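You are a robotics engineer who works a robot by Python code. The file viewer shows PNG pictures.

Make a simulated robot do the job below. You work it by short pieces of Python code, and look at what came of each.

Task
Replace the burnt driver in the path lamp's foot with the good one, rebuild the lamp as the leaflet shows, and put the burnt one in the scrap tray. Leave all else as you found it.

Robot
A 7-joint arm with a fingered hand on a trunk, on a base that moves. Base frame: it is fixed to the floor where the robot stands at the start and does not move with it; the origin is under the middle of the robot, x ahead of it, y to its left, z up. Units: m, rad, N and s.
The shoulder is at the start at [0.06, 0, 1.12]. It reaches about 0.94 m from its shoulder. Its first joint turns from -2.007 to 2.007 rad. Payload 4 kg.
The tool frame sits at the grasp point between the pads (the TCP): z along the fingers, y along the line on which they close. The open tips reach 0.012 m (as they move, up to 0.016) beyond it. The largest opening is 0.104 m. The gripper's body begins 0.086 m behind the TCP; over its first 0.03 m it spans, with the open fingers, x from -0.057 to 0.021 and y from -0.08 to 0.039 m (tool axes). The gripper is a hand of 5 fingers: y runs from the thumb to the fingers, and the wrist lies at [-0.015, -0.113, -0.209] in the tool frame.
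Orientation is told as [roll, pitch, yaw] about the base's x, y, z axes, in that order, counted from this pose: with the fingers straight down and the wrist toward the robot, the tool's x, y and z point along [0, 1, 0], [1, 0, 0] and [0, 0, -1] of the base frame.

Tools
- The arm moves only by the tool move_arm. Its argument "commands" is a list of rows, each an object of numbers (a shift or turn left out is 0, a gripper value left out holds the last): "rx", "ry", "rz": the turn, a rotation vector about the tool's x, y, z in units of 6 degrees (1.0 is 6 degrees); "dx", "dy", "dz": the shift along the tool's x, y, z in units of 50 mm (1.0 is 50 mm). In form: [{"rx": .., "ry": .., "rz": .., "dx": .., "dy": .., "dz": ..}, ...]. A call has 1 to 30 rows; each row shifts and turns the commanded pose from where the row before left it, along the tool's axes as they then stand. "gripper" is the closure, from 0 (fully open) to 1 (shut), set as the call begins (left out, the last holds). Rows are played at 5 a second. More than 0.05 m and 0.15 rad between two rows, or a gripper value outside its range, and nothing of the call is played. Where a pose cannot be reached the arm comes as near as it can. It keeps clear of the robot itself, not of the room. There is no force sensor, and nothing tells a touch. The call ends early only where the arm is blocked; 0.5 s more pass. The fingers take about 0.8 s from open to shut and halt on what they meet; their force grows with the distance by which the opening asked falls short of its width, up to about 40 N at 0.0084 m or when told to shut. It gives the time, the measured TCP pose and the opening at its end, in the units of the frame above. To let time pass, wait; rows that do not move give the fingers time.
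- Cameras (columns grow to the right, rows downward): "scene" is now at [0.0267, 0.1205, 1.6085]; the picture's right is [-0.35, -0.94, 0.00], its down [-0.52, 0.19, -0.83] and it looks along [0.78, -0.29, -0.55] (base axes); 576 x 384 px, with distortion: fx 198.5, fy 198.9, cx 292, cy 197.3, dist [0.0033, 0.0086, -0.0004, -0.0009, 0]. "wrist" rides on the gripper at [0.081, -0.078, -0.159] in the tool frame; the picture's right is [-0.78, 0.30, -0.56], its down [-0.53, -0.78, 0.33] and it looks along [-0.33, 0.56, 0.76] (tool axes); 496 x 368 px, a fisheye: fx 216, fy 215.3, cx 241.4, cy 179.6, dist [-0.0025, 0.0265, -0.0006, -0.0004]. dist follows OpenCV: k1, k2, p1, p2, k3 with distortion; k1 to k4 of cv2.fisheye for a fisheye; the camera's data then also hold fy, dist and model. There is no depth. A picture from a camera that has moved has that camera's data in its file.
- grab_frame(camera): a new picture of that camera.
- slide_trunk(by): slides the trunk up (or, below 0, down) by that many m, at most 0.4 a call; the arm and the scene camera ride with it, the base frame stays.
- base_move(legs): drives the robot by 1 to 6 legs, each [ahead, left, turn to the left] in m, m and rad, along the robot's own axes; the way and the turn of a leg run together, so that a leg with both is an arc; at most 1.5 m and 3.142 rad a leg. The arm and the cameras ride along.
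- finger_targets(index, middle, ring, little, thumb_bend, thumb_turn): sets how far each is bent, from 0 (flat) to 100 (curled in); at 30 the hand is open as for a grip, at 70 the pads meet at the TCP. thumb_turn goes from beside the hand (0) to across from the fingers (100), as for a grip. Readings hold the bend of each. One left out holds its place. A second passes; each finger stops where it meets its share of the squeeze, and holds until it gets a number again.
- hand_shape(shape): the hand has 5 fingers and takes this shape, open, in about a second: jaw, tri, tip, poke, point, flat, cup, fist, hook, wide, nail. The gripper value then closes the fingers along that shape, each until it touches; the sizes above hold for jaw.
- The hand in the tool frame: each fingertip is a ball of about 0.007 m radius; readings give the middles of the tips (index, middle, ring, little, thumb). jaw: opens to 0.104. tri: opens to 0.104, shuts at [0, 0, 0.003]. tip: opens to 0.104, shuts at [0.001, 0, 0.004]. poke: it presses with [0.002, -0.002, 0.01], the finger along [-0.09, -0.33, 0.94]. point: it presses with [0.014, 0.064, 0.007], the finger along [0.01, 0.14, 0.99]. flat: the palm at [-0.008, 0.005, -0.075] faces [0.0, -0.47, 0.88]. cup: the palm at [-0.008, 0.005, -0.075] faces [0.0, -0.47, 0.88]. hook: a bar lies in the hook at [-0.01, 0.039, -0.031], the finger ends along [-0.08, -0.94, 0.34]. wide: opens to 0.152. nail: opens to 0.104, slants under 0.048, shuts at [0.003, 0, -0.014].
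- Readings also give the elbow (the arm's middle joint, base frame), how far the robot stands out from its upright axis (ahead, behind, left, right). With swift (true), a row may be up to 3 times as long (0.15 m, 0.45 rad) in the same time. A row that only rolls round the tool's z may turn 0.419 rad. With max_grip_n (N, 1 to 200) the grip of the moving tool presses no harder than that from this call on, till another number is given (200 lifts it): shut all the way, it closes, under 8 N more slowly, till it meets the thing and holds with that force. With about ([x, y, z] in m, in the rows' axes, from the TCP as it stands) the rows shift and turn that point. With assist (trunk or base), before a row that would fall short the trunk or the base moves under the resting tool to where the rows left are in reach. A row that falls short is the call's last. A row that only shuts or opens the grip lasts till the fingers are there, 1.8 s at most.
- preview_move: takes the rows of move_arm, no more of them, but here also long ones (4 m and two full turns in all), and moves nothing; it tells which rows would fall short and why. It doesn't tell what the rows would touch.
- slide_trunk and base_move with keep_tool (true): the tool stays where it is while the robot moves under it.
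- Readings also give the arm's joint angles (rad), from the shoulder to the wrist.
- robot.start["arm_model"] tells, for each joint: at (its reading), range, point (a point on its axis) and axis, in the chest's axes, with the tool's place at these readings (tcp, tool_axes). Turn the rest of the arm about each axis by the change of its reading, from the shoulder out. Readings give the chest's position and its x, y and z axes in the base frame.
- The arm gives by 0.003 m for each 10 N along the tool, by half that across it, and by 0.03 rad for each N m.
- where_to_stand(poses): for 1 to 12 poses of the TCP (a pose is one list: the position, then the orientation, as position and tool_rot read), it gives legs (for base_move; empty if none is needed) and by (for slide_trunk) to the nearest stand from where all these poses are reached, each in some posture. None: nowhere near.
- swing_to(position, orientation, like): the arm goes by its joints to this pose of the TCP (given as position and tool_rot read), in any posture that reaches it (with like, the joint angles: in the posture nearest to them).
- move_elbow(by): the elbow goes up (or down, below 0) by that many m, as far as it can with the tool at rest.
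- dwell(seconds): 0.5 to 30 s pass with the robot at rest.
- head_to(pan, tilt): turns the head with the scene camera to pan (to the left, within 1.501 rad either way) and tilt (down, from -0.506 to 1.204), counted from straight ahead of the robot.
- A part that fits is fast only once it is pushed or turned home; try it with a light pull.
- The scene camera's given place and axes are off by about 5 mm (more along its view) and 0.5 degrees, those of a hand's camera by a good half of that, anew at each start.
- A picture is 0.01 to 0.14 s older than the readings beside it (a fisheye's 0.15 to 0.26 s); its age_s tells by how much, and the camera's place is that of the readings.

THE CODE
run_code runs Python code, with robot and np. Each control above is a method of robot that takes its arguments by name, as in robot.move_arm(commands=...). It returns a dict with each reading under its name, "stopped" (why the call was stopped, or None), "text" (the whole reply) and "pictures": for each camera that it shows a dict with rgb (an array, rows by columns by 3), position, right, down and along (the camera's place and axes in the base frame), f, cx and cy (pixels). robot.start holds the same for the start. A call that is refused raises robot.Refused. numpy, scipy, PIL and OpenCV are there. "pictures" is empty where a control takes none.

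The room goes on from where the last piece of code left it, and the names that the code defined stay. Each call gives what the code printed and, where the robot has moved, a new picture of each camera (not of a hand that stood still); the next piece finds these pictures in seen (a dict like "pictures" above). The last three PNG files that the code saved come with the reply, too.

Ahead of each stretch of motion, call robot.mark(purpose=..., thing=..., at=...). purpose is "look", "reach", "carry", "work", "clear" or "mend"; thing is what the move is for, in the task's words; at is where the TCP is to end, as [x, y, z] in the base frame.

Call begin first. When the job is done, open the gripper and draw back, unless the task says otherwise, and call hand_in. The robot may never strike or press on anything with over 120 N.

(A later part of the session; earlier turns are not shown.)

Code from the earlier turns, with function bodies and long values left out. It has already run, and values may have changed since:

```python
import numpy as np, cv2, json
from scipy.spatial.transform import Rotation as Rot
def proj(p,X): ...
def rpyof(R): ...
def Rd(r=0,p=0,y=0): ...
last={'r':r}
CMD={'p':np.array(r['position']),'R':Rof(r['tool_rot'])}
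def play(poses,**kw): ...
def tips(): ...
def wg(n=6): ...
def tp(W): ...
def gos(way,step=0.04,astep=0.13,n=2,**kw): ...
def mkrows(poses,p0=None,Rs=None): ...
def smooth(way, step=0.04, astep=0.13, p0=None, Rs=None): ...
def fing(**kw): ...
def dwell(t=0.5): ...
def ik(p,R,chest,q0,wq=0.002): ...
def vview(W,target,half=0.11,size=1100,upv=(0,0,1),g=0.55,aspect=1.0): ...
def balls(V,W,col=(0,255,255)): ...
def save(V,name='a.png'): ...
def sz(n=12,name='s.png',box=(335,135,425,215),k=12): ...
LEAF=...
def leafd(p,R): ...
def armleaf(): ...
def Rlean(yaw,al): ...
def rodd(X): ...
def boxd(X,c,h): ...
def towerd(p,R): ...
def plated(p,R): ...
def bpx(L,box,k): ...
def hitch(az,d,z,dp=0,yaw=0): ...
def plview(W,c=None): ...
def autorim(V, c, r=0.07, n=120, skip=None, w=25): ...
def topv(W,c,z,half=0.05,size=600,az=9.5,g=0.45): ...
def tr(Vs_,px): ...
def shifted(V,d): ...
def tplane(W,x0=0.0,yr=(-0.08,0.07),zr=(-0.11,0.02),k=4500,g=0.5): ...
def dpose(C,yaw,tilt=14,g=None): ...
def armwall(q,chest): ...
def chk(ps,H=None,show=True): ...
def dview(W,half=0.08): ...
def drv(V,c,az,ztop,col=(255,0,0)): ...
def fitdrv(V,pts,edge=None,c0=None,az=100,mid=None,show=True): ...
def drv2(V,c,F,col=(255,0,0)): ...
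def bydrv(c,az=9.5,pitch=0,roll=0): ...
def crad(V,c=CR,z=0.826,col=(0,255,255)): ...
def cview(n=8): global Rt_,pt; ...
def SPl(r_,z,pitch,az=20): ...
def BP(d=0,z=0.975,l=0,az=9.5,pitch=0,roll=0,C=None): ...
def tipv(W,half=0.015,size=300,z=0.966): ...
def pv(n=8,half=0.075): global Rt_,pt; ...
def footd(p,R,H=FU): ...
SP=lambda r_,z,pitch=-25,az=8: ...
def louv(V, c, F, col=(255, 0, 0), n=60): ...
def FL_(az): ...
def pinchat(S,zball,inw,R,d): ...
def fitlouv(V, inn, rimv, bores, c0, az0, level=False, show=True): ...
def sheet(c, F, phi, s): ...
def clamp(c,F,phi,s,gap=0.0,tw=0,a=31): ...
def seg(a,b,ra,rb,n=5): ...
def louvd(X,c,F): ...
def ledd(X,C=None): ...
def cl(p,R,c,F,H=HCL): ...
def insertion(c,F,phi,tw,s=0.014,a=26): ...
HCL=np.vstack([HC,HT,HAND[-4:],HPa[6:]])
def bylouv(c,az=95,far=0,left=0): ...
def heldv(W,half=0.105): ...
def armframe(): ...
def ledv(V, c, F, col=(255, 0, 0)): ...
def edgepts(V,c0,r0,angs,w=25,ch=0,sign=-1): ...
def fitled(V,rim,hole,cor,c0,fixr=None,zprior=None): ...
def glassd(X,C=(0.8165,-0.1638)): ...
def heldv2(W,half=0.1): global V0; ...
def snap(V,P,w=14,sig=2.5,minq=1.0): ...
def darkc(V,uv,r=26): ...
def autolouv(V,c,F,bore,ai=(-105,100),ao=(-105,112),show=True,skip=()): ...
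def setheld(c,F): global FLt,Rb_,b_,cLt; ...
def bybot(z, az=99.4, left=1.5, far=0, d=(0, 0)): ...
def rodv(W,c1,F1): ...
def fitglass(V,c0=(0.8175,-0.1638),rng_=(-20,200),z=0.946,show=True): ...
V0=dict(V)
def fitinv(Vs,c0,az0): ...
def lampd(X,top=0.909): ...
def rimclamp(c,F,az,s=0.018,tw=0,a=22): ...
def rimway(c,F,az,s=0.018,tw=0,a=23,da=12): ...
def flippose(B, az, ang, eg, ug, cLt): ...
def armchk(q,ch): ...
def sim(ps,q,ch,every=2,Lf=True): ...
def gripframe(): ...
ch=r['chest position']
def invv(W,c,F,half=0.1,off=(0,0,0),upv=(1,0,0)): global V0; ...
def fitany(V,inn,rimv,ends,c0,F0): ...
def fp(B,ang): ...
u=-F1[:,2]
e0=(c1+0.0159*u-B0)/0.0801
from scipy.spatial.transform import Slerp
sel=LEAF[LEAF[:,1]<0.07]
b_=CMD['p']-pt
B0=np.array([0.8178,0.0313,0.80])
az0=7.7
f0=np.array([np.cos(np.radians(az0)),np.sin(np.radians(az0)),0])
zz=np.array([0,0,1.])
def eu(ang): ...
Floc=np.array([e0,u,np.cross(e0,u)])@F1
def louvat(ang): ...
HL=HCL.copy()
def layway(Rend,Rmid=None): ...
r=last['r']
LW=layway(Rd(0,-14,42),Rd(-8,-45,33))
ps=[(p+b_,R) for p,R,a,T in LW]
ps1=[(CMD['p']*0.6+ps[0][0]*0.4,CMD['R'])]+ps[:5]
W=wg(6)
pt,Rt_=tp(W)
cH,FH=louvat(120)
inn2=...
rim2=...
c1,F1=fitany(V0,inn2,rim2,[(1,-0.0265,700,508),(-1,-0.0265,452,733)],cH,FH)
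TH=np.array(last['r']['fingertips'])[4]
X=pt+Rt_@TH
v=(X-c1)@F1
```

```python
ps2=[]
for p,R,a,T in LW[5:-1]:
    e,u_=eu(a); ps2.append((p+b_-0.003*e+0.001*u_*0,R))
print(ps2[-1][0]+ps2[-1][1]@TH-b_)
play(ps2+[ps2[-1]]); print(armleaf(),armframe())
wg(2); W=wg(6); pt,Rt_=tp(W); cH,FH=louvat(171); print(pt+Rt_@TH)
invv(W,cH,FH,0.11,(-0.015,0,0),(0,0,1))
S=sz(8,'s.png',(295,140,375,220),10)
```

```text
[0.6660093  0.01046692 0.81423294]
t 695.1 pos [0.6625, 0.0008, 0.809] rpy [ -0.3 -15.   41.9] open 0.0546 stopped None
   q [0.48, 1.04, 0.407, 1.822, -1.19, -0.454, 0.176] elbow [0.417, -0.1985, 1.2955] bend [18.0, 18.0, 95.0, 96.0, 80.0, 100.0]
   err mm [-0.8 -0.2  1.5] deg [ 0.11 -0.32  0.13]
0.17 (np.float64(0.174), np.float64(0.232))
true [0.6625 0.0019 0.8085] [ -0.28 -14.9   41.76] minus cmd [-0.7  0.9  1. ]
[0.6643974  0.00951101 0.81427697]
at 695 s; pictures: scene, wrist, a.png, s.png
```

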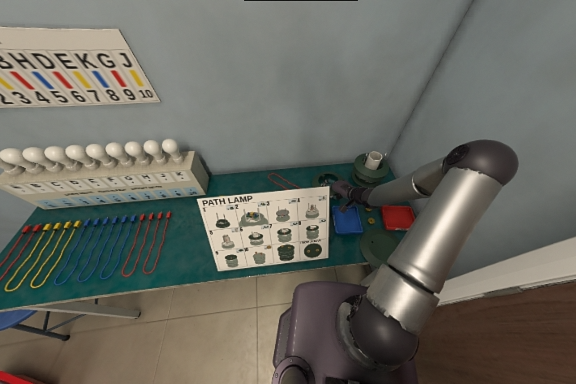

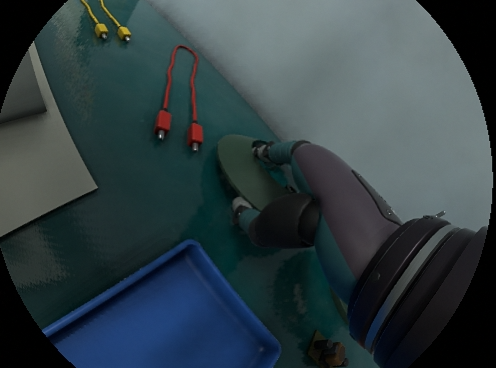

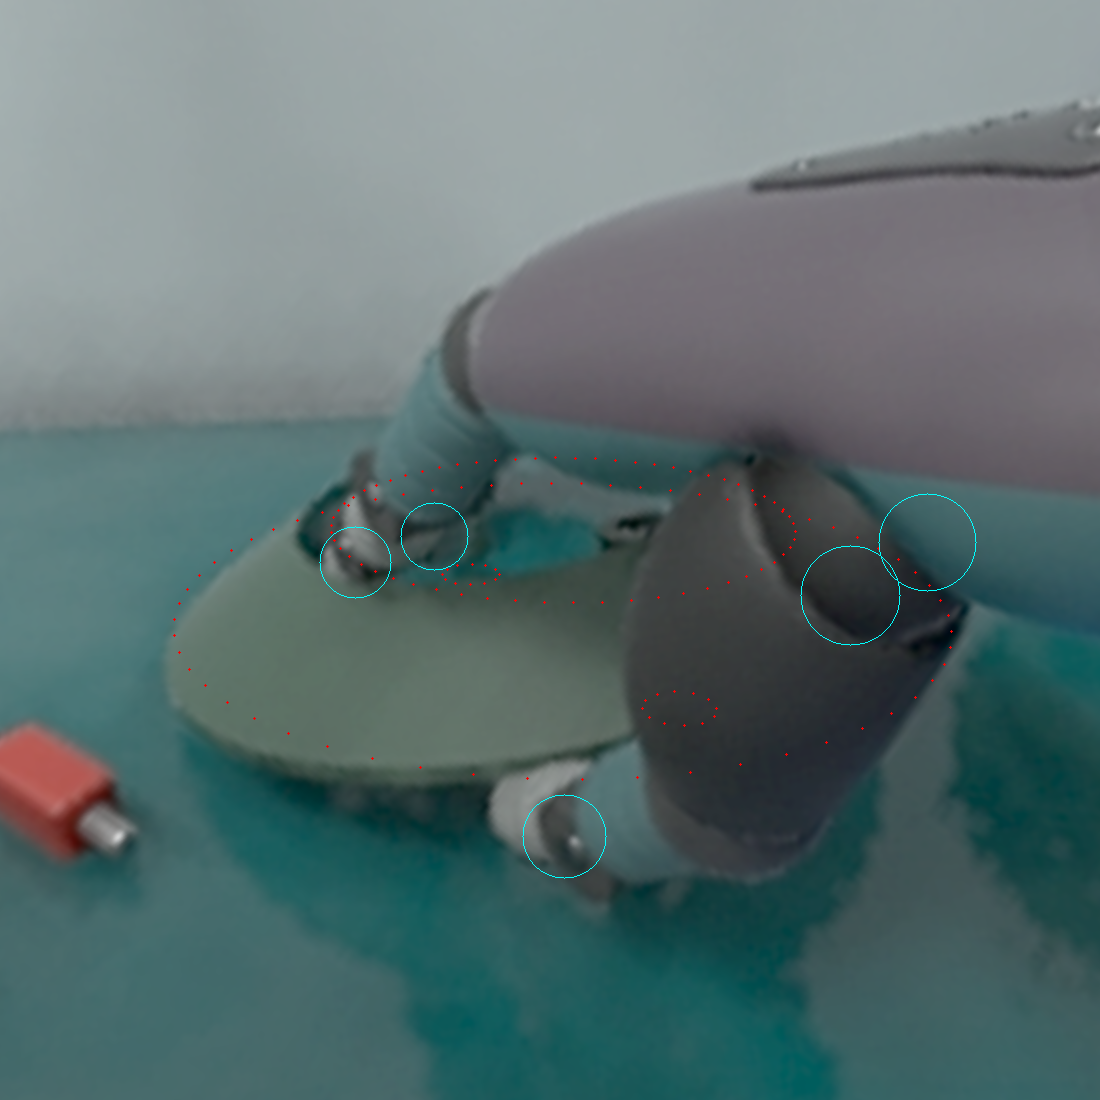

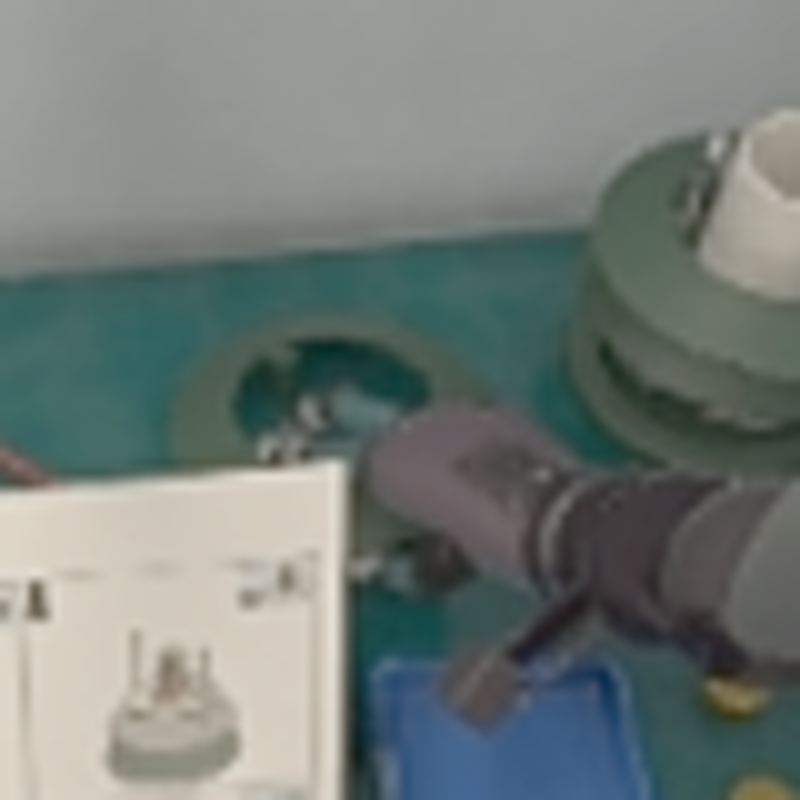

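```python
robot.mark(purpose='clear',thing='louvre',at=list(CMD['p']+[-0.02,-0.005,0.06]))
fing(index=5,middle=5)
p0=CMD['p'].copy(); R_=CMD['R']; h=-np.array([np.cos(np.radians(18)),np.sin(np.radians(18)),0])
ps=[(p0+a*h+[0,0,z],R_) for a,z in ((0.005,-0.001),(0.010,-0.002),(0.015,-0.002),(0.021,0.0))]
cN=np.array([0.738,0.021,0.8285]); FN=FL_(40.5); wayI=insertion(cN,FN,115,-6); print(wayI[0][0],np.degrees(rpyof(wayI[0][1])))
ps+=smooth([(p0+0.024*h+[0,0,0.018],Rd(0,-13,41),0.012),(p0+[-0.005,0,0.075],Rd(1,3,25),0.03)],p0=ps[-1][0],Rs=R_)
print([leafd(p,R) for p,R in ps])
play(ps)
ps=smooth([(wayI[0][0]+[0,-0.005,0.035],Rd(3,26,-10)),wayI[0]],astep=0.12); r=last['r']; sim(ps,np.array(r['joint angles']),ch,2,False)
wg(2); W=wg(6); pt,Rt_=tp(W)
V=vview(W,cN,half=0.1,size=1000,g=0.55); V0=dict(V); V0['rgb']=V['rgb'].copy(); louv(V,cN,FN); save(V)
S=sz(8,'s.png',(295,140,375,220),10)
```

```text
bend [10.0, 5.0, 95.0, 96.0, 67.0, 99.0] open 0.0729 
  tips [[0.0101, 0.0833, -0.0107], [-0.0106, 0.0979, -0.0126], [-0.0253, -0.0075, -0.0554], [-0.0359, -0.0083, -0.0619], [0.0031, -0.0027, -0.0002]] 
  span [0.0869 0.1023 0.0623 0.0732]
[0.69187669 0.03997028 0.86918428] [  3.37330577  37.58425163 -27.81486302]
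[np.float64(0.043), np.float64(0.041), np.float64(0.038), np.float64(0.035), np.float64(0.031), np.float64(0.024), np.float64(0.015), np.float64(0.014), np.float64(0.02)]
t 699.0 pos [0.6582, 0.0016, 0.8837] rpy [ 1.1  3.1 24.6] open 0.0832 stopped None
   q [0.483, 0.81, 0.628, 1.838, -1.033, 0.141, 0.436] elbow [0.3691, -0.1744, 1.3612] bend [5.0, 5.0, 95.0, 96.0, 65.0, 97.0]
   err mm [-0.1  0.6  1.2] deg [ 0.04  0.12 -0.37]
0 [0.666 0.008 0.891] [ 2.  6. 20.] [ 0.45  0.82  0.66  1.77 -0.96  0.27  0.47] frame 0.186 wall 0.267 leaf 0.118 [ 0.378 -0.173  1.358] e0.000 hand low 0.877 leaf 0.036 lamp 0.101 
2 [0.68  0.021 0.901] [ 4. 13.  9.] [ 0.37  0.85  0.66  1.64 -0.85  0.48  0.57] frame 0.206 wall 0.280 leaf 0.131 [ 0.392 -0.156  1.352] e0.000 hand low 0.884 leaf 0.084 lamp 0.101 
4 [0.689 0.03  0.904] [ 4. 20. -1.] [ 0.3   0.89  0.64  1.51 -0.76  0.68  0.68] frame 0.226 wall 0.292 leaf 0.148 [ 0.407 -0.14   1.341] e0.000 hand low 0.884 leaf 0.109 lamp 0.101 
6 [0.692 0.036 0.904] [  3.  27. -12.] [ 0.25  0.93  0.62  1.39 -0.68  0.85  0.79] frame 0.240 wall 0.299 leaf 0.161 [ 0.421 -0.129  1.328] e0.000 hand low 0.881 leaf 0.131 lamp 0.097 
8 [0.692 0.039 0.884] [  4.  34. -22.] [ 0.23  1.01  0.6   1.3  -0.6   0.94  0.89] frame 0.244 wall 0.296 leaf 0.163 [ 0.437 -0.128  1.305] e0.000 hand low 0.859 leaf 0.147 lamp 0.077 
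9 [0.692 0.04  0.869] [  3.  38. -28.] [ 0.23  1.06  0.59  1.25 -0.56  0.97  0.94] frame 0.245 wall 0.293 leaf 0.162 [ 0.445 -0.129  1.291] e0.000 hand low 0.844 leaf 0.155 lamp 0.066 
true [0.6564 0.0017 0.8827] [ 0.96  2.94 24.77] minus cmd [-1.9  0.6  0.2]
at 706 s; pictures: scene, wrist, a.png, s.png
```

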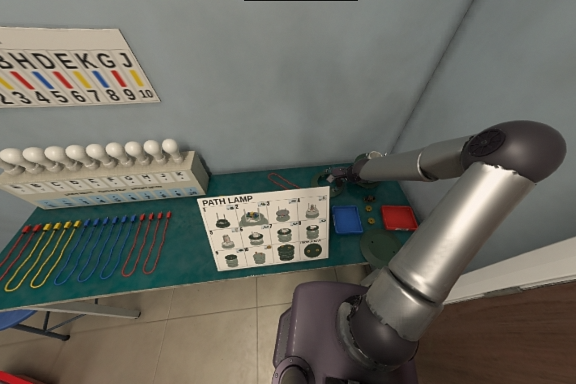

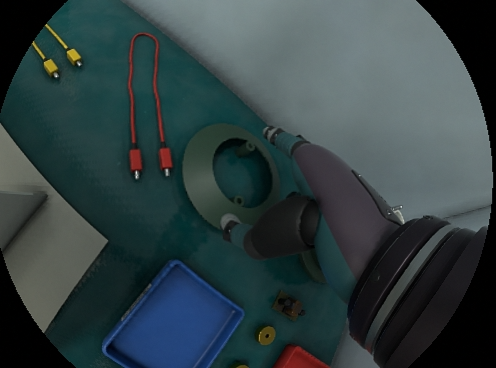

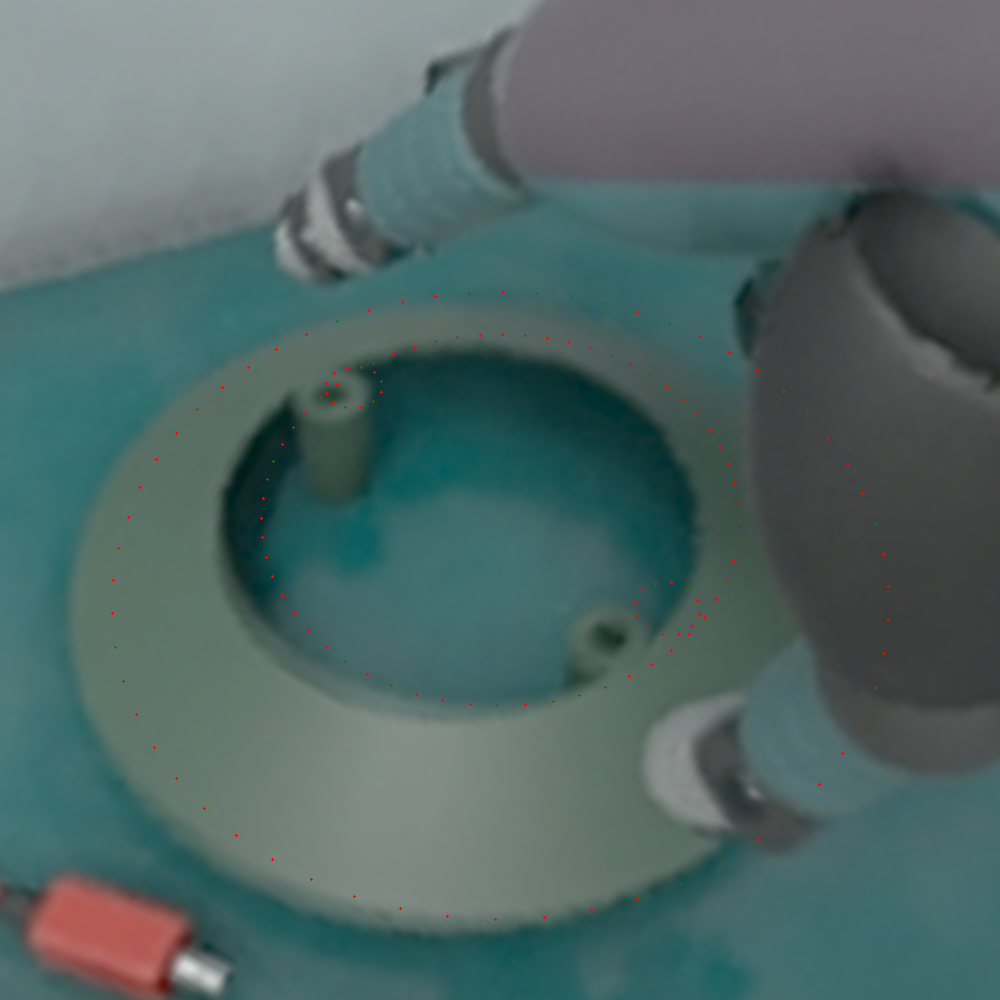

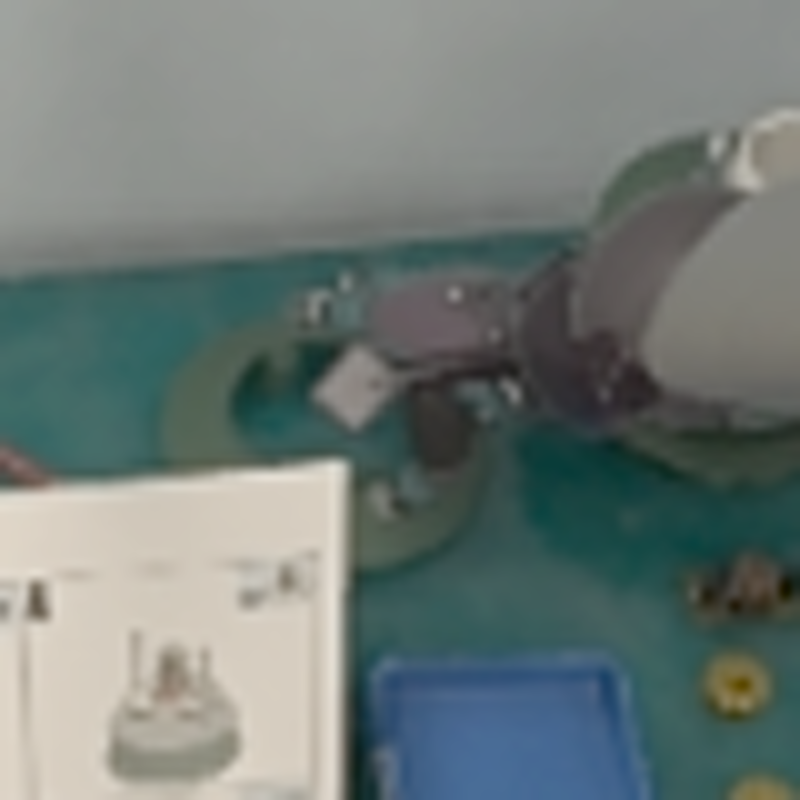

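```python
inn=[(220,520),(245,445),(300,395),(400,355),(480,348),(580,368),(660,425),(698,510),(685,600),(560,705),(480,718),(390,708),(300,672),(240,605)]
rimv=[(70,610),(95,500),(170,405),(290,338),(420,305),(540,310),(660,355),(700,860),(600,910),(480,932),(350,918),(230,868),(130,780),(85,700)]
cN,FN=fitlouv(V0,inn,rimv,[(1,330,395),(-1,608,636)],cN,38,level=True)
cN[2]=0.8290; wayI=insertion(cN,FN,114,-6); print(wayI[0][0],np.degrees(rpyof(wayI[0][1])))
ps=smooth([(wayI[0][0]+[0,-0.005,0.035],Rd(3,26,-12)),wayI[0]],astep=0.12); print(robot.preview_move(commands=mkrows(ps))['text'][:40])
robot.mark(purpose='reach',thing='louvre',at=list(wayI[-1][0]))
play(ps+[ps[-1]],gripper=0.65,max_grip_n=20); tips()
wg(2); W=wg(8); pt,Rt_=tp(W); print(armleaf(),armframe())
V=vview(W,cN+[-0.005,0,0.0],half=0.095,size=1100,g=0.55,upv=tuple(-FN[:,1])); V0=dict(V); V0['rgb']=V['rgb'].copy(); louv(V,cN,FN); balls(V,W); save(V)
```

```text
louvre c [0.7382 0.0292 0.8258] az 35.5 left-down 0.0 far-down 0.0 rms 3.8 sleeves [0.7724 0.0535 0.8258] [0.704  0.0048 0.8258]
[0.69428393 0.05285878 0.86968428] [  3.37330577  37.58425163 -33.8327631 ]
every row is in reach
fingertips at the 
t 711.6 pos [0.6942, 0.0541, 0.871] rpy [  3.6  37.5 -33.8] open 0.0353 stopped None
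   q [0.192, 1.033, 0.55, 1.265, -0.527, 0.955, 1.052] elbow [0.4429, -0.1166, 1.2954] bend [56.0, 56.0, 95.0, 96.0, 57.0, 100.0]
   err mm [-0.1  1.2  1.3] deg [ 0.09 -0.13 -0.08]
tips [[0.0088, 0.0251, 0.0041], [-0.0095, 0.0254, 0.0047], [-0.0253, -0.0075, -0.0554], [-0.036, -0.0082, -0.0611], [-0.0004, -0.0262, 0.0027]] open 0.0353
true [0.6935 0.0549 0.8712] [  3.55  37.49 -33.79] minus cmd [-0.8  2.   1.5]
0.157 (np.float64(0.254), np.float64(0.305))
at 715 s; pictures: scene, wrist, a.png
```

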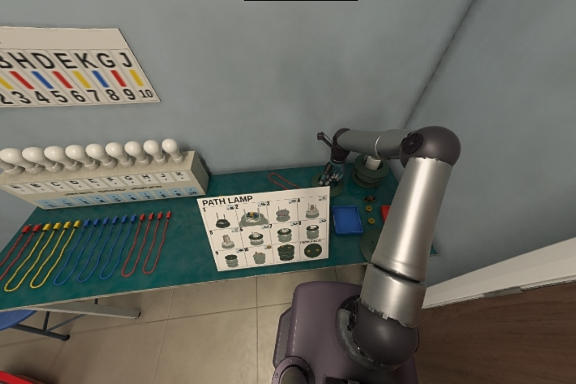

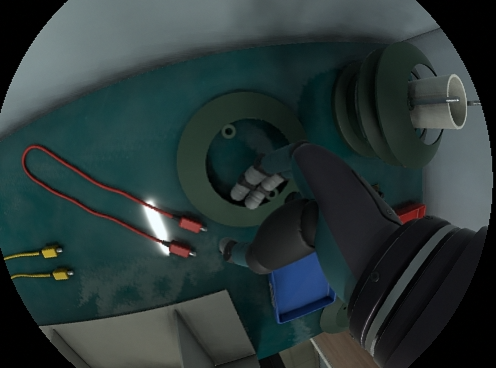

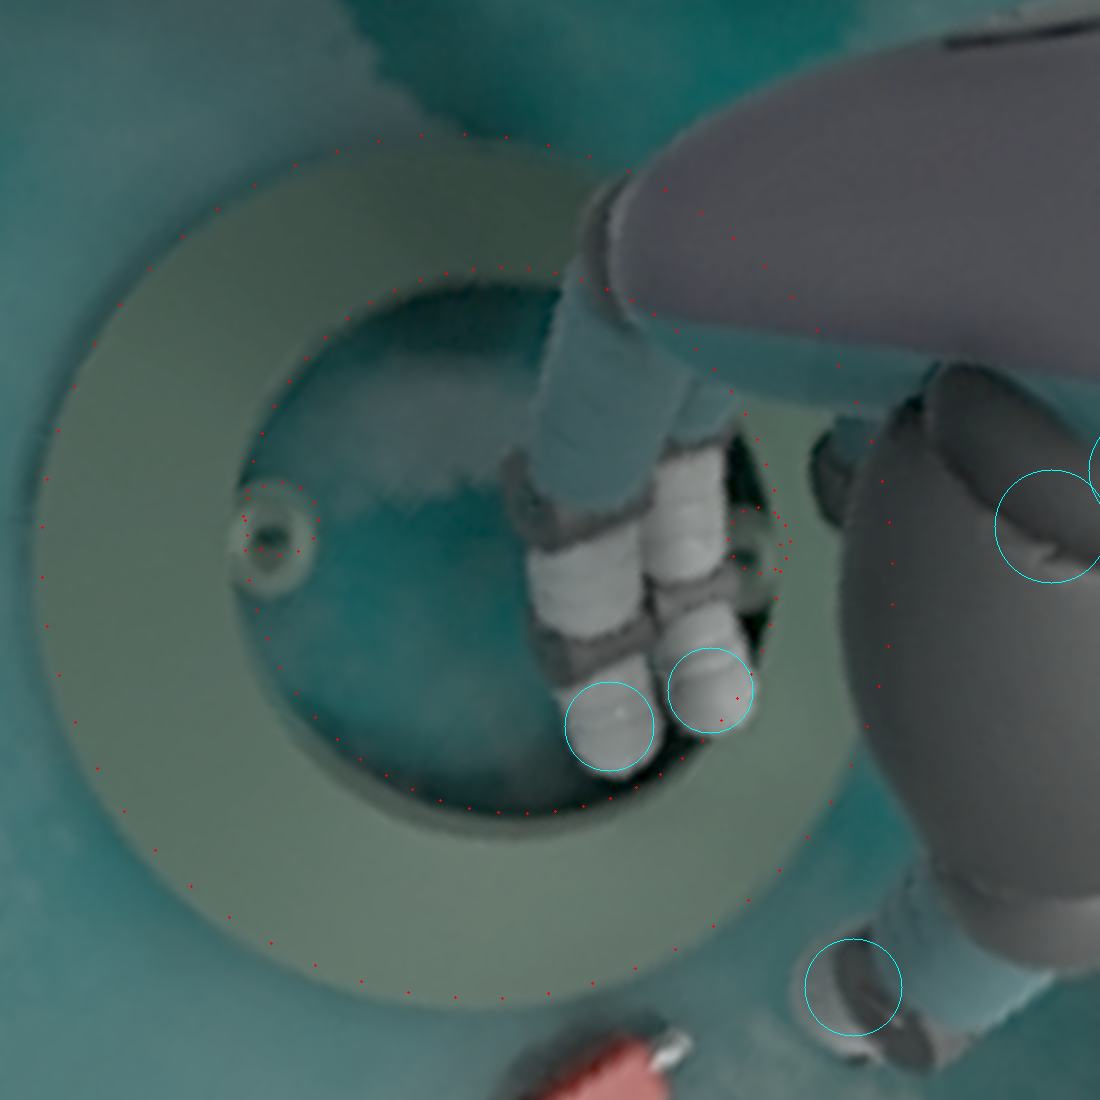

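```python
dwell(15)
Ws=[wg(1) for i in range(4)]
Vs_=[vview(w,cN+[-0.005,0,0.0],half=0.095,size=500,g=0.55,upv=tuple(-FN[:,1])) for w in Ws]
for V in Vs_: louv(V,cN,FN)
save(Vs_)
```

```text
bend [56.0, 56.0, 95.0, 96.0, 57.0, 100.0] open 0.0353 
  tips [[0.0088, 0.0251, 0.0041], [-0.0095, 0.0254, 0.0047], [-0.0253, -0.0075, -0.0554], [-0.036, -0.0082, -0.0611], [-0.0004, -0.0262, 0.0027]] 
  span [0.0521 0.0524 0.0659 0.0752]
at 735 s; pictures: scene, wrist, a.png
```

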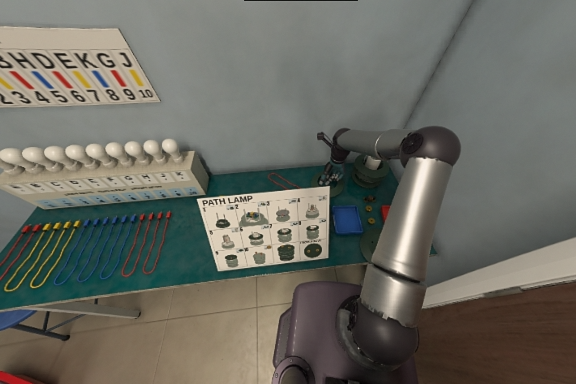

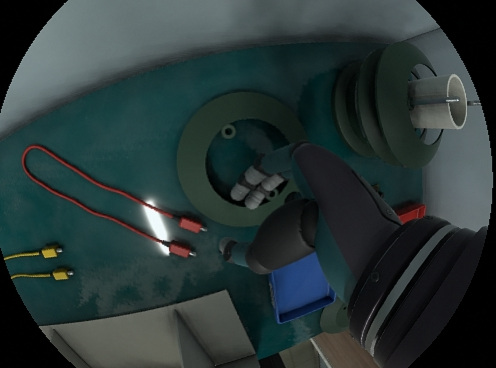

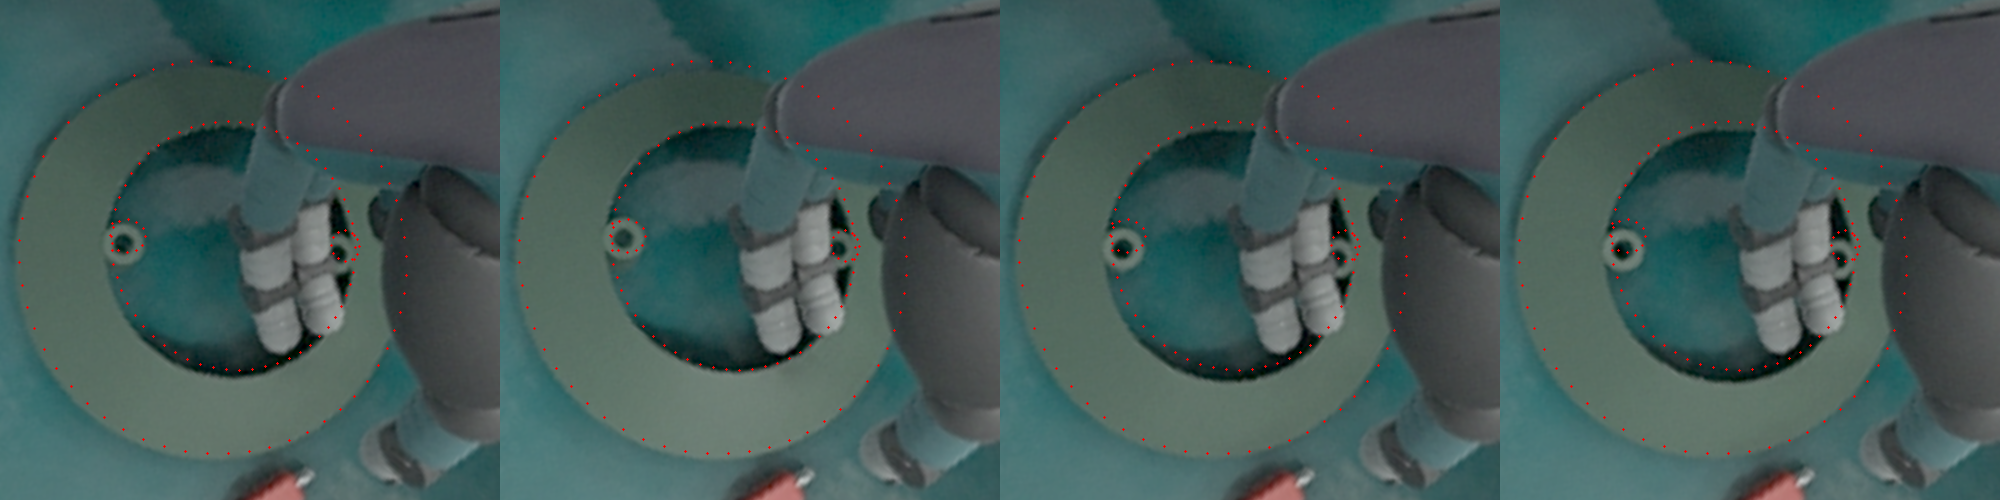

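```python
inn=[(236,490),(262,425),(320,348),(400,297),(480,280),(555,285),(775,510),(770,610),(690,760),(610,812),(520,830),(420,812),(330,758),(265,680),(240,620)]
rimv=[(32,560),(50,440),(100,335),(190,230),(300,165),(430,135),(560,150),(840,800),(740,910),(630,980),(490,1010),(350,985),(220,920),(110,810),(50,680)]
cA,FA=fitlouv(V0,inn,rimv,[(1,270,540),(-1,745,558)],cN,35,level=True)
b_=CMD['p']-pt; cA[2]=0.8295
way=[(p+b_,R,s) for p,R,s in insertion(cA,FA,114,-6,s=0.015)]
hb=-FA@np.array([np.cos(np.radians(114)),np.sin(np.radians(114)),0])
way[1]=(way[1][0]+0.003*hb,)+way[1][1:]; way[2]=(way[2][0]+0.003*hb-[0,0,0.001],)+way[2][1:]
ps=smooth(way[1:]); print([cl(p-b_,R,cA,FA)[0] for p,R in ps],way[0][0]-CMD['p'])
play(ps+[ps[-1]]*3); tips()
wg(2); W1=wg(4); pt,Rt_=tp(W1); print(armleaf())
X=pt+np.array(last['r']['fingertips'])@Rt_.T; print(louvd(X,cA,FA).round(4),np.linalg.norm(X[:,:2]-cA[:2],axis=1).round(4),X[:,2].round(4))
V=vview(W1,cA+[-0.015,0.005,0.0],half=0.095,size=900,g=0.55,upv=tuple(-FA[:,1])); louv(V,cA,FA); balls(V,W1); save(V)
```

```text
louvre c [0.7378 0.0317 0.8274] az 36.1 left-down 0.0 far-down 0.0 rms 4.9 sleeves [0.7718 0.0564 0.8274] [0.7039 0.007  0.8274]
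[np.float64(0.0119), np.float64(0.0075), np.float64(0.0059), np.float64(0.0062), np.float64(0.0071), np.float64(0.0055), np.float64(0.0037), np.float64(0.0027), np.float64(0.0019), np.float64(0.0011)] [-0.0006083   0.00051899 -0.00143424]
t 740.5 pos [0.6776, 0.0657, 0.8298] rpy [  3.4  37.5 -33.4] open 0.0353 stopped None
   q [0.157, 1.075, 0.508, 1.321, -0.546, 0.852, 1.091] elbow [0.4529, -0.1092, 1.2864] bend [56.0, 56.0, 95.0, 96.0, 57.0, 100.0]
   err mm [ 0.6 -0.1  0.9] deg [-0.02 -0.12 -0.19]
tips [[0.0088, 0.0251, 0.0041], [-0.0095, 0.0254, 0.0047], [-0.0253, -0.0075, -0.0554], [-0.036, -0.0082, -0.0611], [-0.0004, -0.0262, 0.0027]] open 0.0353
true [0.6769 0.0665 0.8296] [  3.38  37.52 -33.44] minus cmd [-0.1  0.7  0.7]
0.13
[0.0123 0.0126 0.0478 0.0531 0.0322] [0.0525 0.0548 0.0544 0.0599 0.0926] [0.8115 0.81   0.8769 0.8813 0.8434]
at 741 s; pictures: scene, wrist, a.png
```

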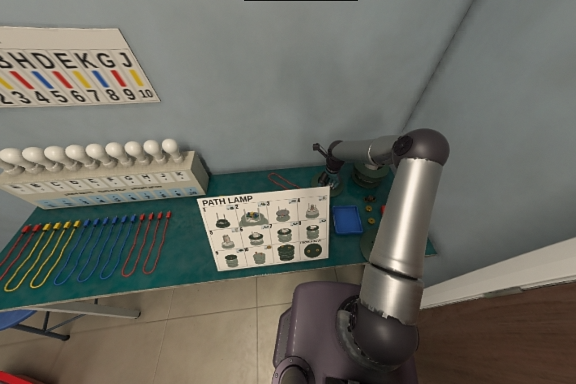

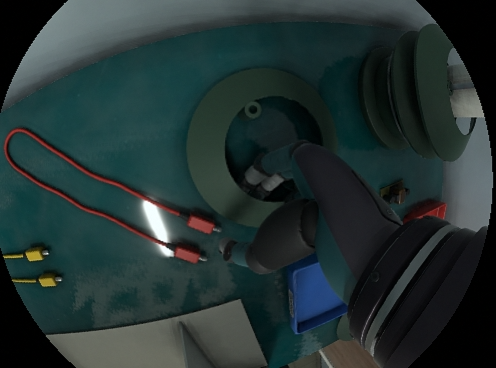

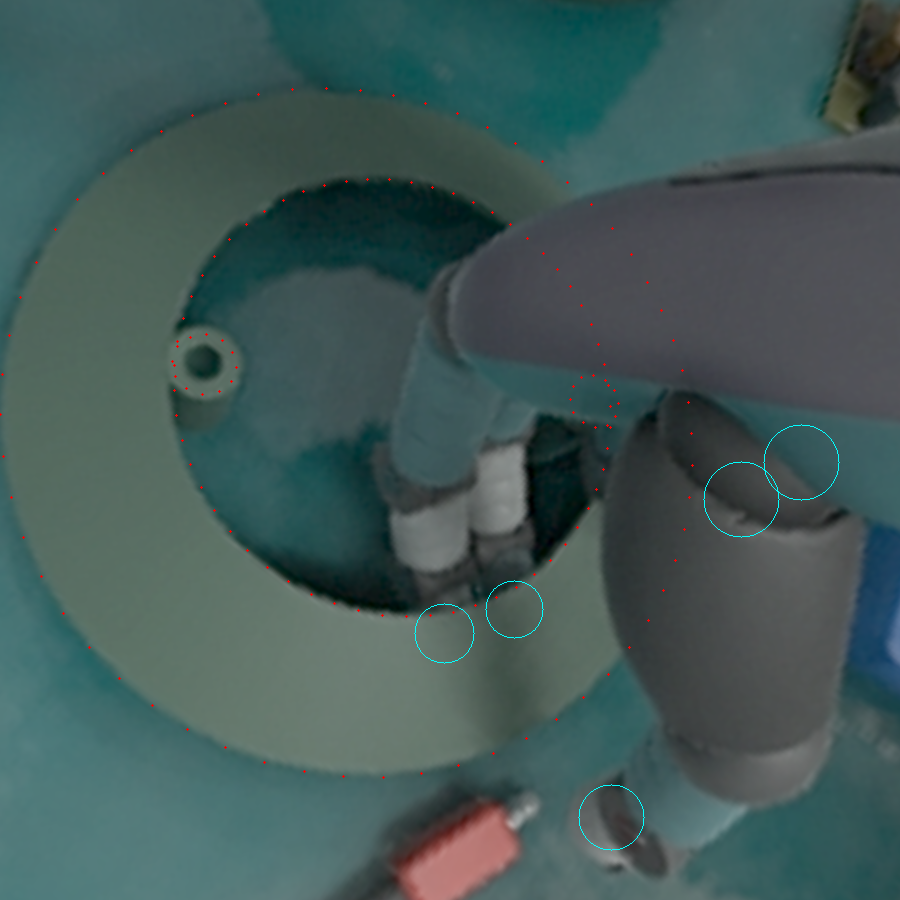

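```python
fing(thumb_bend=77,thumb_turn=100)
fing(index=66,middle=60,thumb_bend=79)
robot.mark(purpose='carry',thing='louvre',at=[0.755,-0.2,0.965])
gos([(CMD['p']+[0,0,0.02],None,0.005),(CMD['p']+[0.0,-0.004,0.055],None,0.012)],n=1); tips()
wg(2); W=wg(8); pt,Rt_=tp(W)
cH=cA+[0,-0.004,0.044]
V=vview(W,cH+[-0.012,0.003,-0.005],half=0.1,size=1100,g=0.55,upv=tuple(-FA[:,1])); V0=dict(V); V0['rgb']=V['rgb'].copy(); louv(V,cH,FA); balls(V,W); save(V)
```

```text
bend [56.0, 56.0, 95.0, 96.0, 78.0, 100.0] open 0.0067 
  tips [[0.0088, 0.0251, 0.0041], [-0.0095, 0.0254, 0.0047], [-0.0253, -0.0075, -0.0554], [-0.036, -0.0082, -0.0611], [0.003, 0.0049, -0.002]] 
  span [0.0219 0.0249 0.0617 0.072 ]
bend [59.0, 61.0, 95.0, 96.0, 75.0, 100.0] open 0.0003 
  tips [[0.0067, 0.0185, 0.0068], [-0.0108, 0.0187, 0.0031], [-0.0253, -0.0075, -0.0554], [-0.036, -0.0082, -0.0611], [0.0041, 0.007, -0.004]] 
  span [0.016  0.0202 0.061  0.0714]
t 744.7 pos [0.6764, 0.0618, 0.8838] rpy [  3.4  37.6 -33.3] open 0.0008 stopped None
   q [0.194, 0.981, 0.56, 1.335, -0.52, 0.944, 1.073] elbow [0.433, -0.114, 1.3134] bend [59.0, 61.0, 95.0, 96.0, 75.0, 100.0]
   err mm [-0.6 -0.  -0.1] deg [ 0.04  0.05 -0.1 ]
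tips [[0.0069, 0.0186, 0.0062], [-0.0102, 0.0193, 0.0024], [-0.0253, -0.0075, -0.0554], [-0.036, -0.0082, -0.0611], [0.0044, 0.0081, -0.0034]] open 0.0008
true [0.6769 0.0632 0.8837] [  3.54  37.62 -33.37] minus cmd [-0.1  1.4 -0.3]
at 745 s; pictures: scene, wrist, a.png
```

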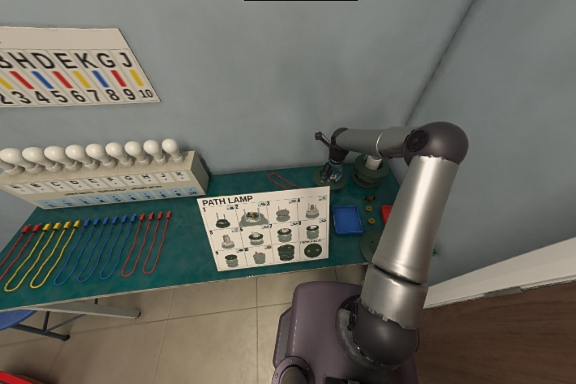

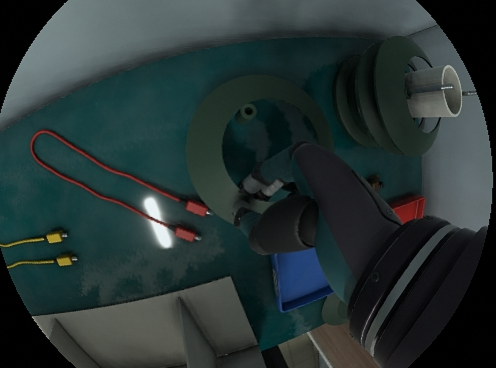

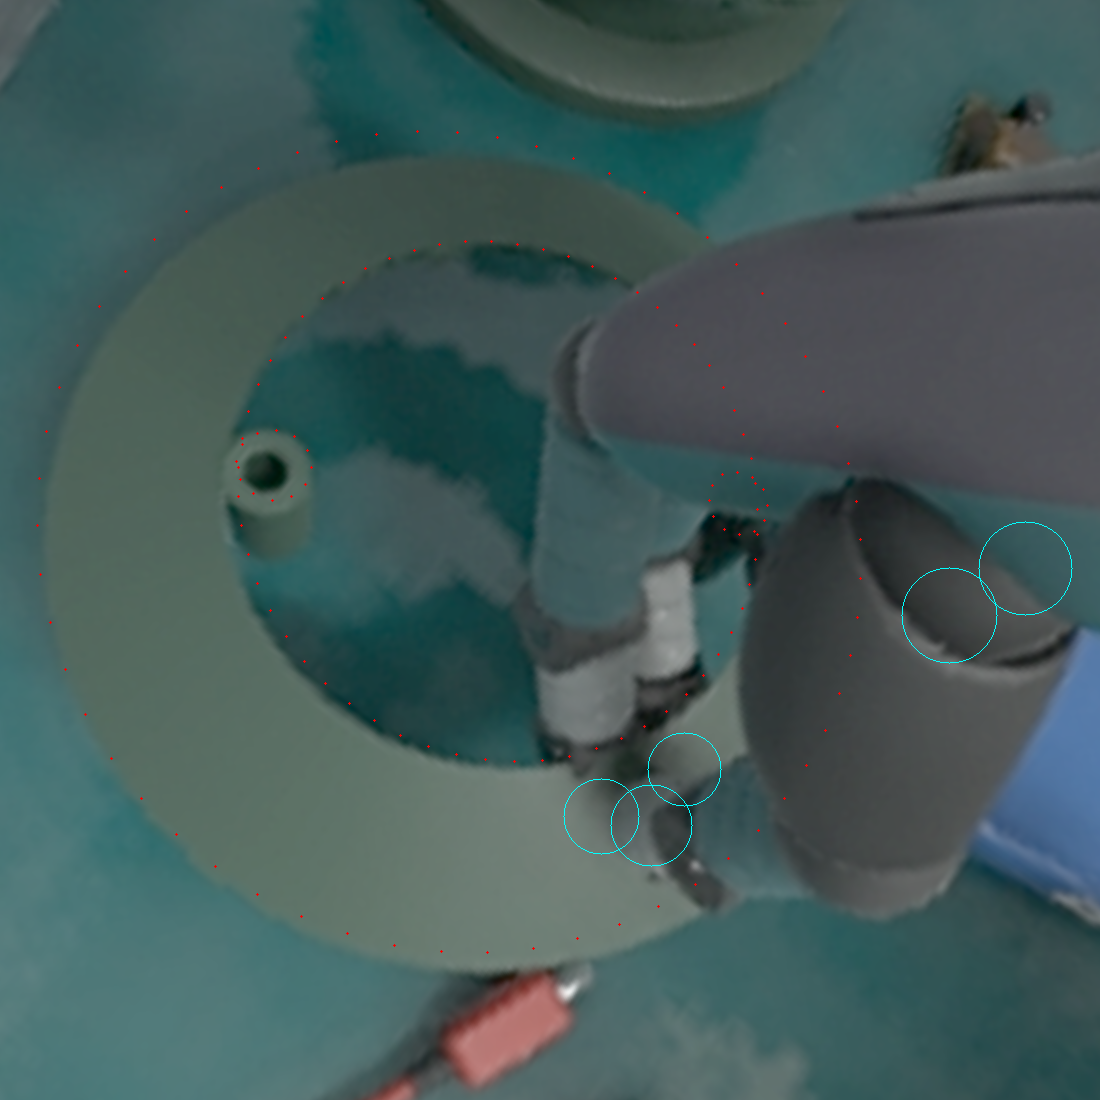

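```python
inn=[(245,395),(285,330),(355,272),(430,248),(500,243),(570,257),(625,282),(540,769),(450,760),(380,730),(305,672),(255,605),(720,675)]
rimv=[(46,540),(60,440),(110,330),(195,238),(310,178),(440,155),(560,172),(650,210),(700,238),(690,918),(600,955),(490,973),(370,955),(260,908),(150,815),(75,690)]
c1,F1=fitlouv(V0,inn,rimv,[(1,266,471)],cH,36)
setheld(c1,F1); a0=np.degrees(np.arctan2(F1[1,0],F1[0,0]))
p,R=bylouv([0.8165,-0.1638,0.965],99.5); print(np.degrees(rpyof(R)),chk([(p,R)],HCL,False))
way=[bylouv([0.74,0.02,0.905],a0+8,4,1)+(0.015,),bylouv([0.755,-0.015,0.975],63,1)+(0.028,),bylouv([0.78,-0.065,1.016],82)+(0.03,),bylouv([0.808,-0.135,1.016],96)+(0.026,),bybot(0.974,d=(0.0007,0))+(0.012,)]
ps=smooth(way,astep=0.085); chk(ps,HCL); print(min(leafd(p,R) for p,R in ps),robot.preview_move(commands=mkrows(ps))['text'][:60])
r=last['r']; q=sim(ps,np.array(r['joint angles']),ch,2)
```

```text
louvre c [0.7386 0.0285 0.8759] az 36.1 left-down 5.7 far-down 5.6 rms 2.8 sleeves [0.7723 0.0531 0.8717] [0.7048 0.0038 0.88  ]
[ 7.37534413 30.30752265 32.43427476] {'plate': (0.09, 0), 'rods': (0.013, 0), 'foot': (0.096, 0), 'back': (0.102, 0), 'right': (0.058, 0), 'leaf': (0.265, 0), 'glass': (0.007, 0), 'lamp': (0.029, 0), 'drv': (0.135, 0)}
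17 {'plate': (0.127, 16), 'rods': (0.034, 16), 'foot': (0.134, 16), 'back': (0.101, 0), 'right': (0.063, 16), 'leaf': (0.125, 1), 'glass': (0.039, 16), 'lamp': (0.063, 16), 'drv': (0.162, 0)}
0.125 every row is in reach
fingertips at the last pose, as now be
0 [0.675 0.055 0.895] [  6.  36. -28.] [ 0.23  0.95  0.59  1.37 -0.53  0.91  1.  ] frame 0.244 wall 0.301 leaf 0.157 [ 0.425 -0.126  1.322] e0.000 hand low 0.870 leaf 0.129 lamp 0.098 | L low 0.865 lamp 0.045 back 0.072 right 0.289
2 [0.674 0.034 0.924] [  8.  34. -18.] [ 0.32  0.9   0.65  1.4  -0.54  0.91  0.83] frame 0.221 wall 0.285 leaf 0.177 [ 0.409 -0.146  1.336] e0.000 hand low 0.899 leaf 0.128 lamp 0.103 | L low 0.900 lamp 0.035 back 0.070 right 0.277
4 [0.68  0.005 0.959] [ 8. 32. -9.] [ 0.4   0.87  0.72  1.36 -0.54  0.99  0.61] frame 0.200 wall 0.271 leaf 0.211 [ 0.395 -0.164  1.344] e0.000 hand low 0.934 leaf 0.131 lamp 0.108 | L low 0.940 lamp 0.049 back 0.067 right 0.257
6 [ 0.688 -0.028  0.987] [ 8. 31.  0.] [ 0.46  0.88  0.78  1.29 -0.54  1.08  0.38] frame 0.182 wall 0.257 leaf 0.245 [ 0.388 -0.181  1.343] e0.000 hand low 0.963 leaf 0.140 lamp 0.108 | L low 0.970 lamp 0.065 back 0.063 right 0.235
8 [ 0.703 -0.064  1.01 ] [ 8. 31. 10.] [ 0.5   0.91  0.83  1.17 -0.55  1.19  0.14] frame 0.169 wall 0.243 leaf 0.279 [ 0.39  -0.195  1.333] e0.000 hand low 0.986 leaf 0.170 lamp 0.107 | L low 0.995 lamp 0.078 back 0.057 right 0.207
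10 [ 0.721 -0.107  1.015] [ 7. 30. 18.] [ 0.52  0.99  0.85  1.02 -0.57  1.29 -0.1 ] frame 0.162 wall 0.203 leaf 0.302 [ 0.401 -0.207  1.312] e0.000 hand low 0.991 leaf 0.215 lamp 0.092 | L low 1.000 lamp 0.082 back 0.050 right 0.172
12 [ 0.742 -0.158  1.015] [ 7. 30. 26.] [ 0.52  1.09  0.85  0.8  -0.59  1.41 -0.34] frame 0.163 wall 0.150 leaf 0.316 [ 0.417 -0.213  1.282] e0.000 hand low 0.991 leaf 0.247 lamp 0.076 | L low 1.000 lamp 0.083 back 0.044 right 0.127
14 [ 0.753 -0.188  1.012] [ 7. 31. 30.] [ 0.49  1.15  0.85  0.65 -0.62  1.48 -0.49] frame 0.170 wall 0.122 leaf 0.307 [ 0.429 -0.212  1.262] e0.000 hand low 0.988 leaf 0.266 lamp 0.070 | L low 0.996 lamp 0.088 back 0.043 right 0.100
16 [ 0.758 -0.205  1.001] [ 6. 31. 32.] [ 0.48  1.19  0.84  0.59 -0.64  1.49 -0.56] frame 0.174 wall 0.109 leaf 0.300 [ 0.436 -0.211  1.25 ] e0.000 hand low 0.977 leaf 0.272 lamp 0.063 | L low 0.984 lamp 0.080 back 0.043 right 0.084
at 745 s; pictures: scene, wrist
```

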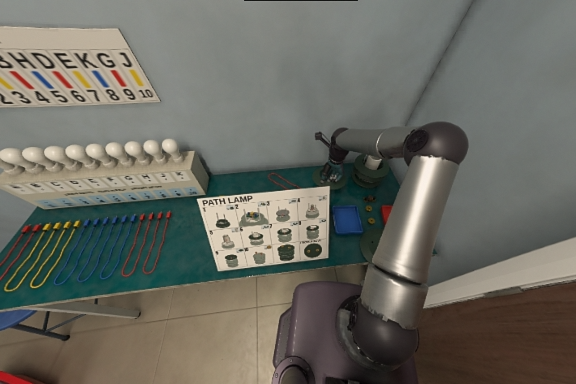

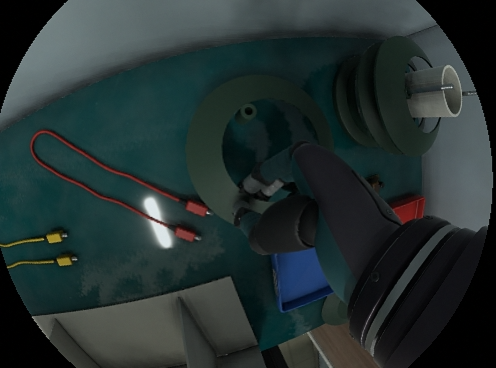

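```python
b_=np.array([0.0002,0.001,-0.001]); Rb_=np.eye(3)
way[-1]=bybot(0.972,d=(0.0007,0))+(0.012,)
ps=smooth(way,astep=0.085); play(ps+[ps[-1]]); tips(); print(armframe())
wg(2); W=wg(8); pt,Rt_=tp(W); cH,FH=heldv2(W)
c1,F1=autolouv(V0,cH,FH,proj(V0,cH+0.042*FH[:,0]+0.001*FH[:,2])[0],skip=[(50,110)]); rodv(W,c1,F1)
```

```text
t 749.0 pos [0.7584, -0.2032, 0.9989] rpy [ 5.6 30.9 31.7] open 0.0009 stopped None
   q [0.494, 1.176, 0.838, 0.625, -0.632, 1.475, -0.55] elbow [0.4307, -0.2119, 1.2533] bend [59.0, 62.0, 95.0, 96.0, 75.0, 100.0]
   err mm [-0.  -0.5  1. ] deg [-0.18 -0.04  0.28]
tips [[0.0069, 0.0186, 0.0062], [-0.0102, 0.0193, 0.0024], [-0.0253, -0.0075, -0.0554], [-0.036, -0.0082, -0.0611], [0.0044, 0.0081, -0.0034]] open 0.0009
(np.float64(0.17), np.float64(0.111))
true [ 0.7549 -0.2039  0.9984] [ 5.64 31.04 31.68] minus cmd [-3.5 -1.2  0.5]
held [ 0.8136 -0.1635  0.9989]
louvre c [ 0.8129 -0.1629  0.9957] az 98.3 left-down 3.1 far-down -0.9 rms 1.4 sleeves [ 0.8068 -0.1214  0.9934] [ 0.8189 -0.2044  0.9979]
  bottoms [array([ 0.8074, -0.1227,  0.9669]), array([ 0.8195, -0.2057,  0.9715])]
at 749 s; pictures: scene, wrist, a.png, b.png
```

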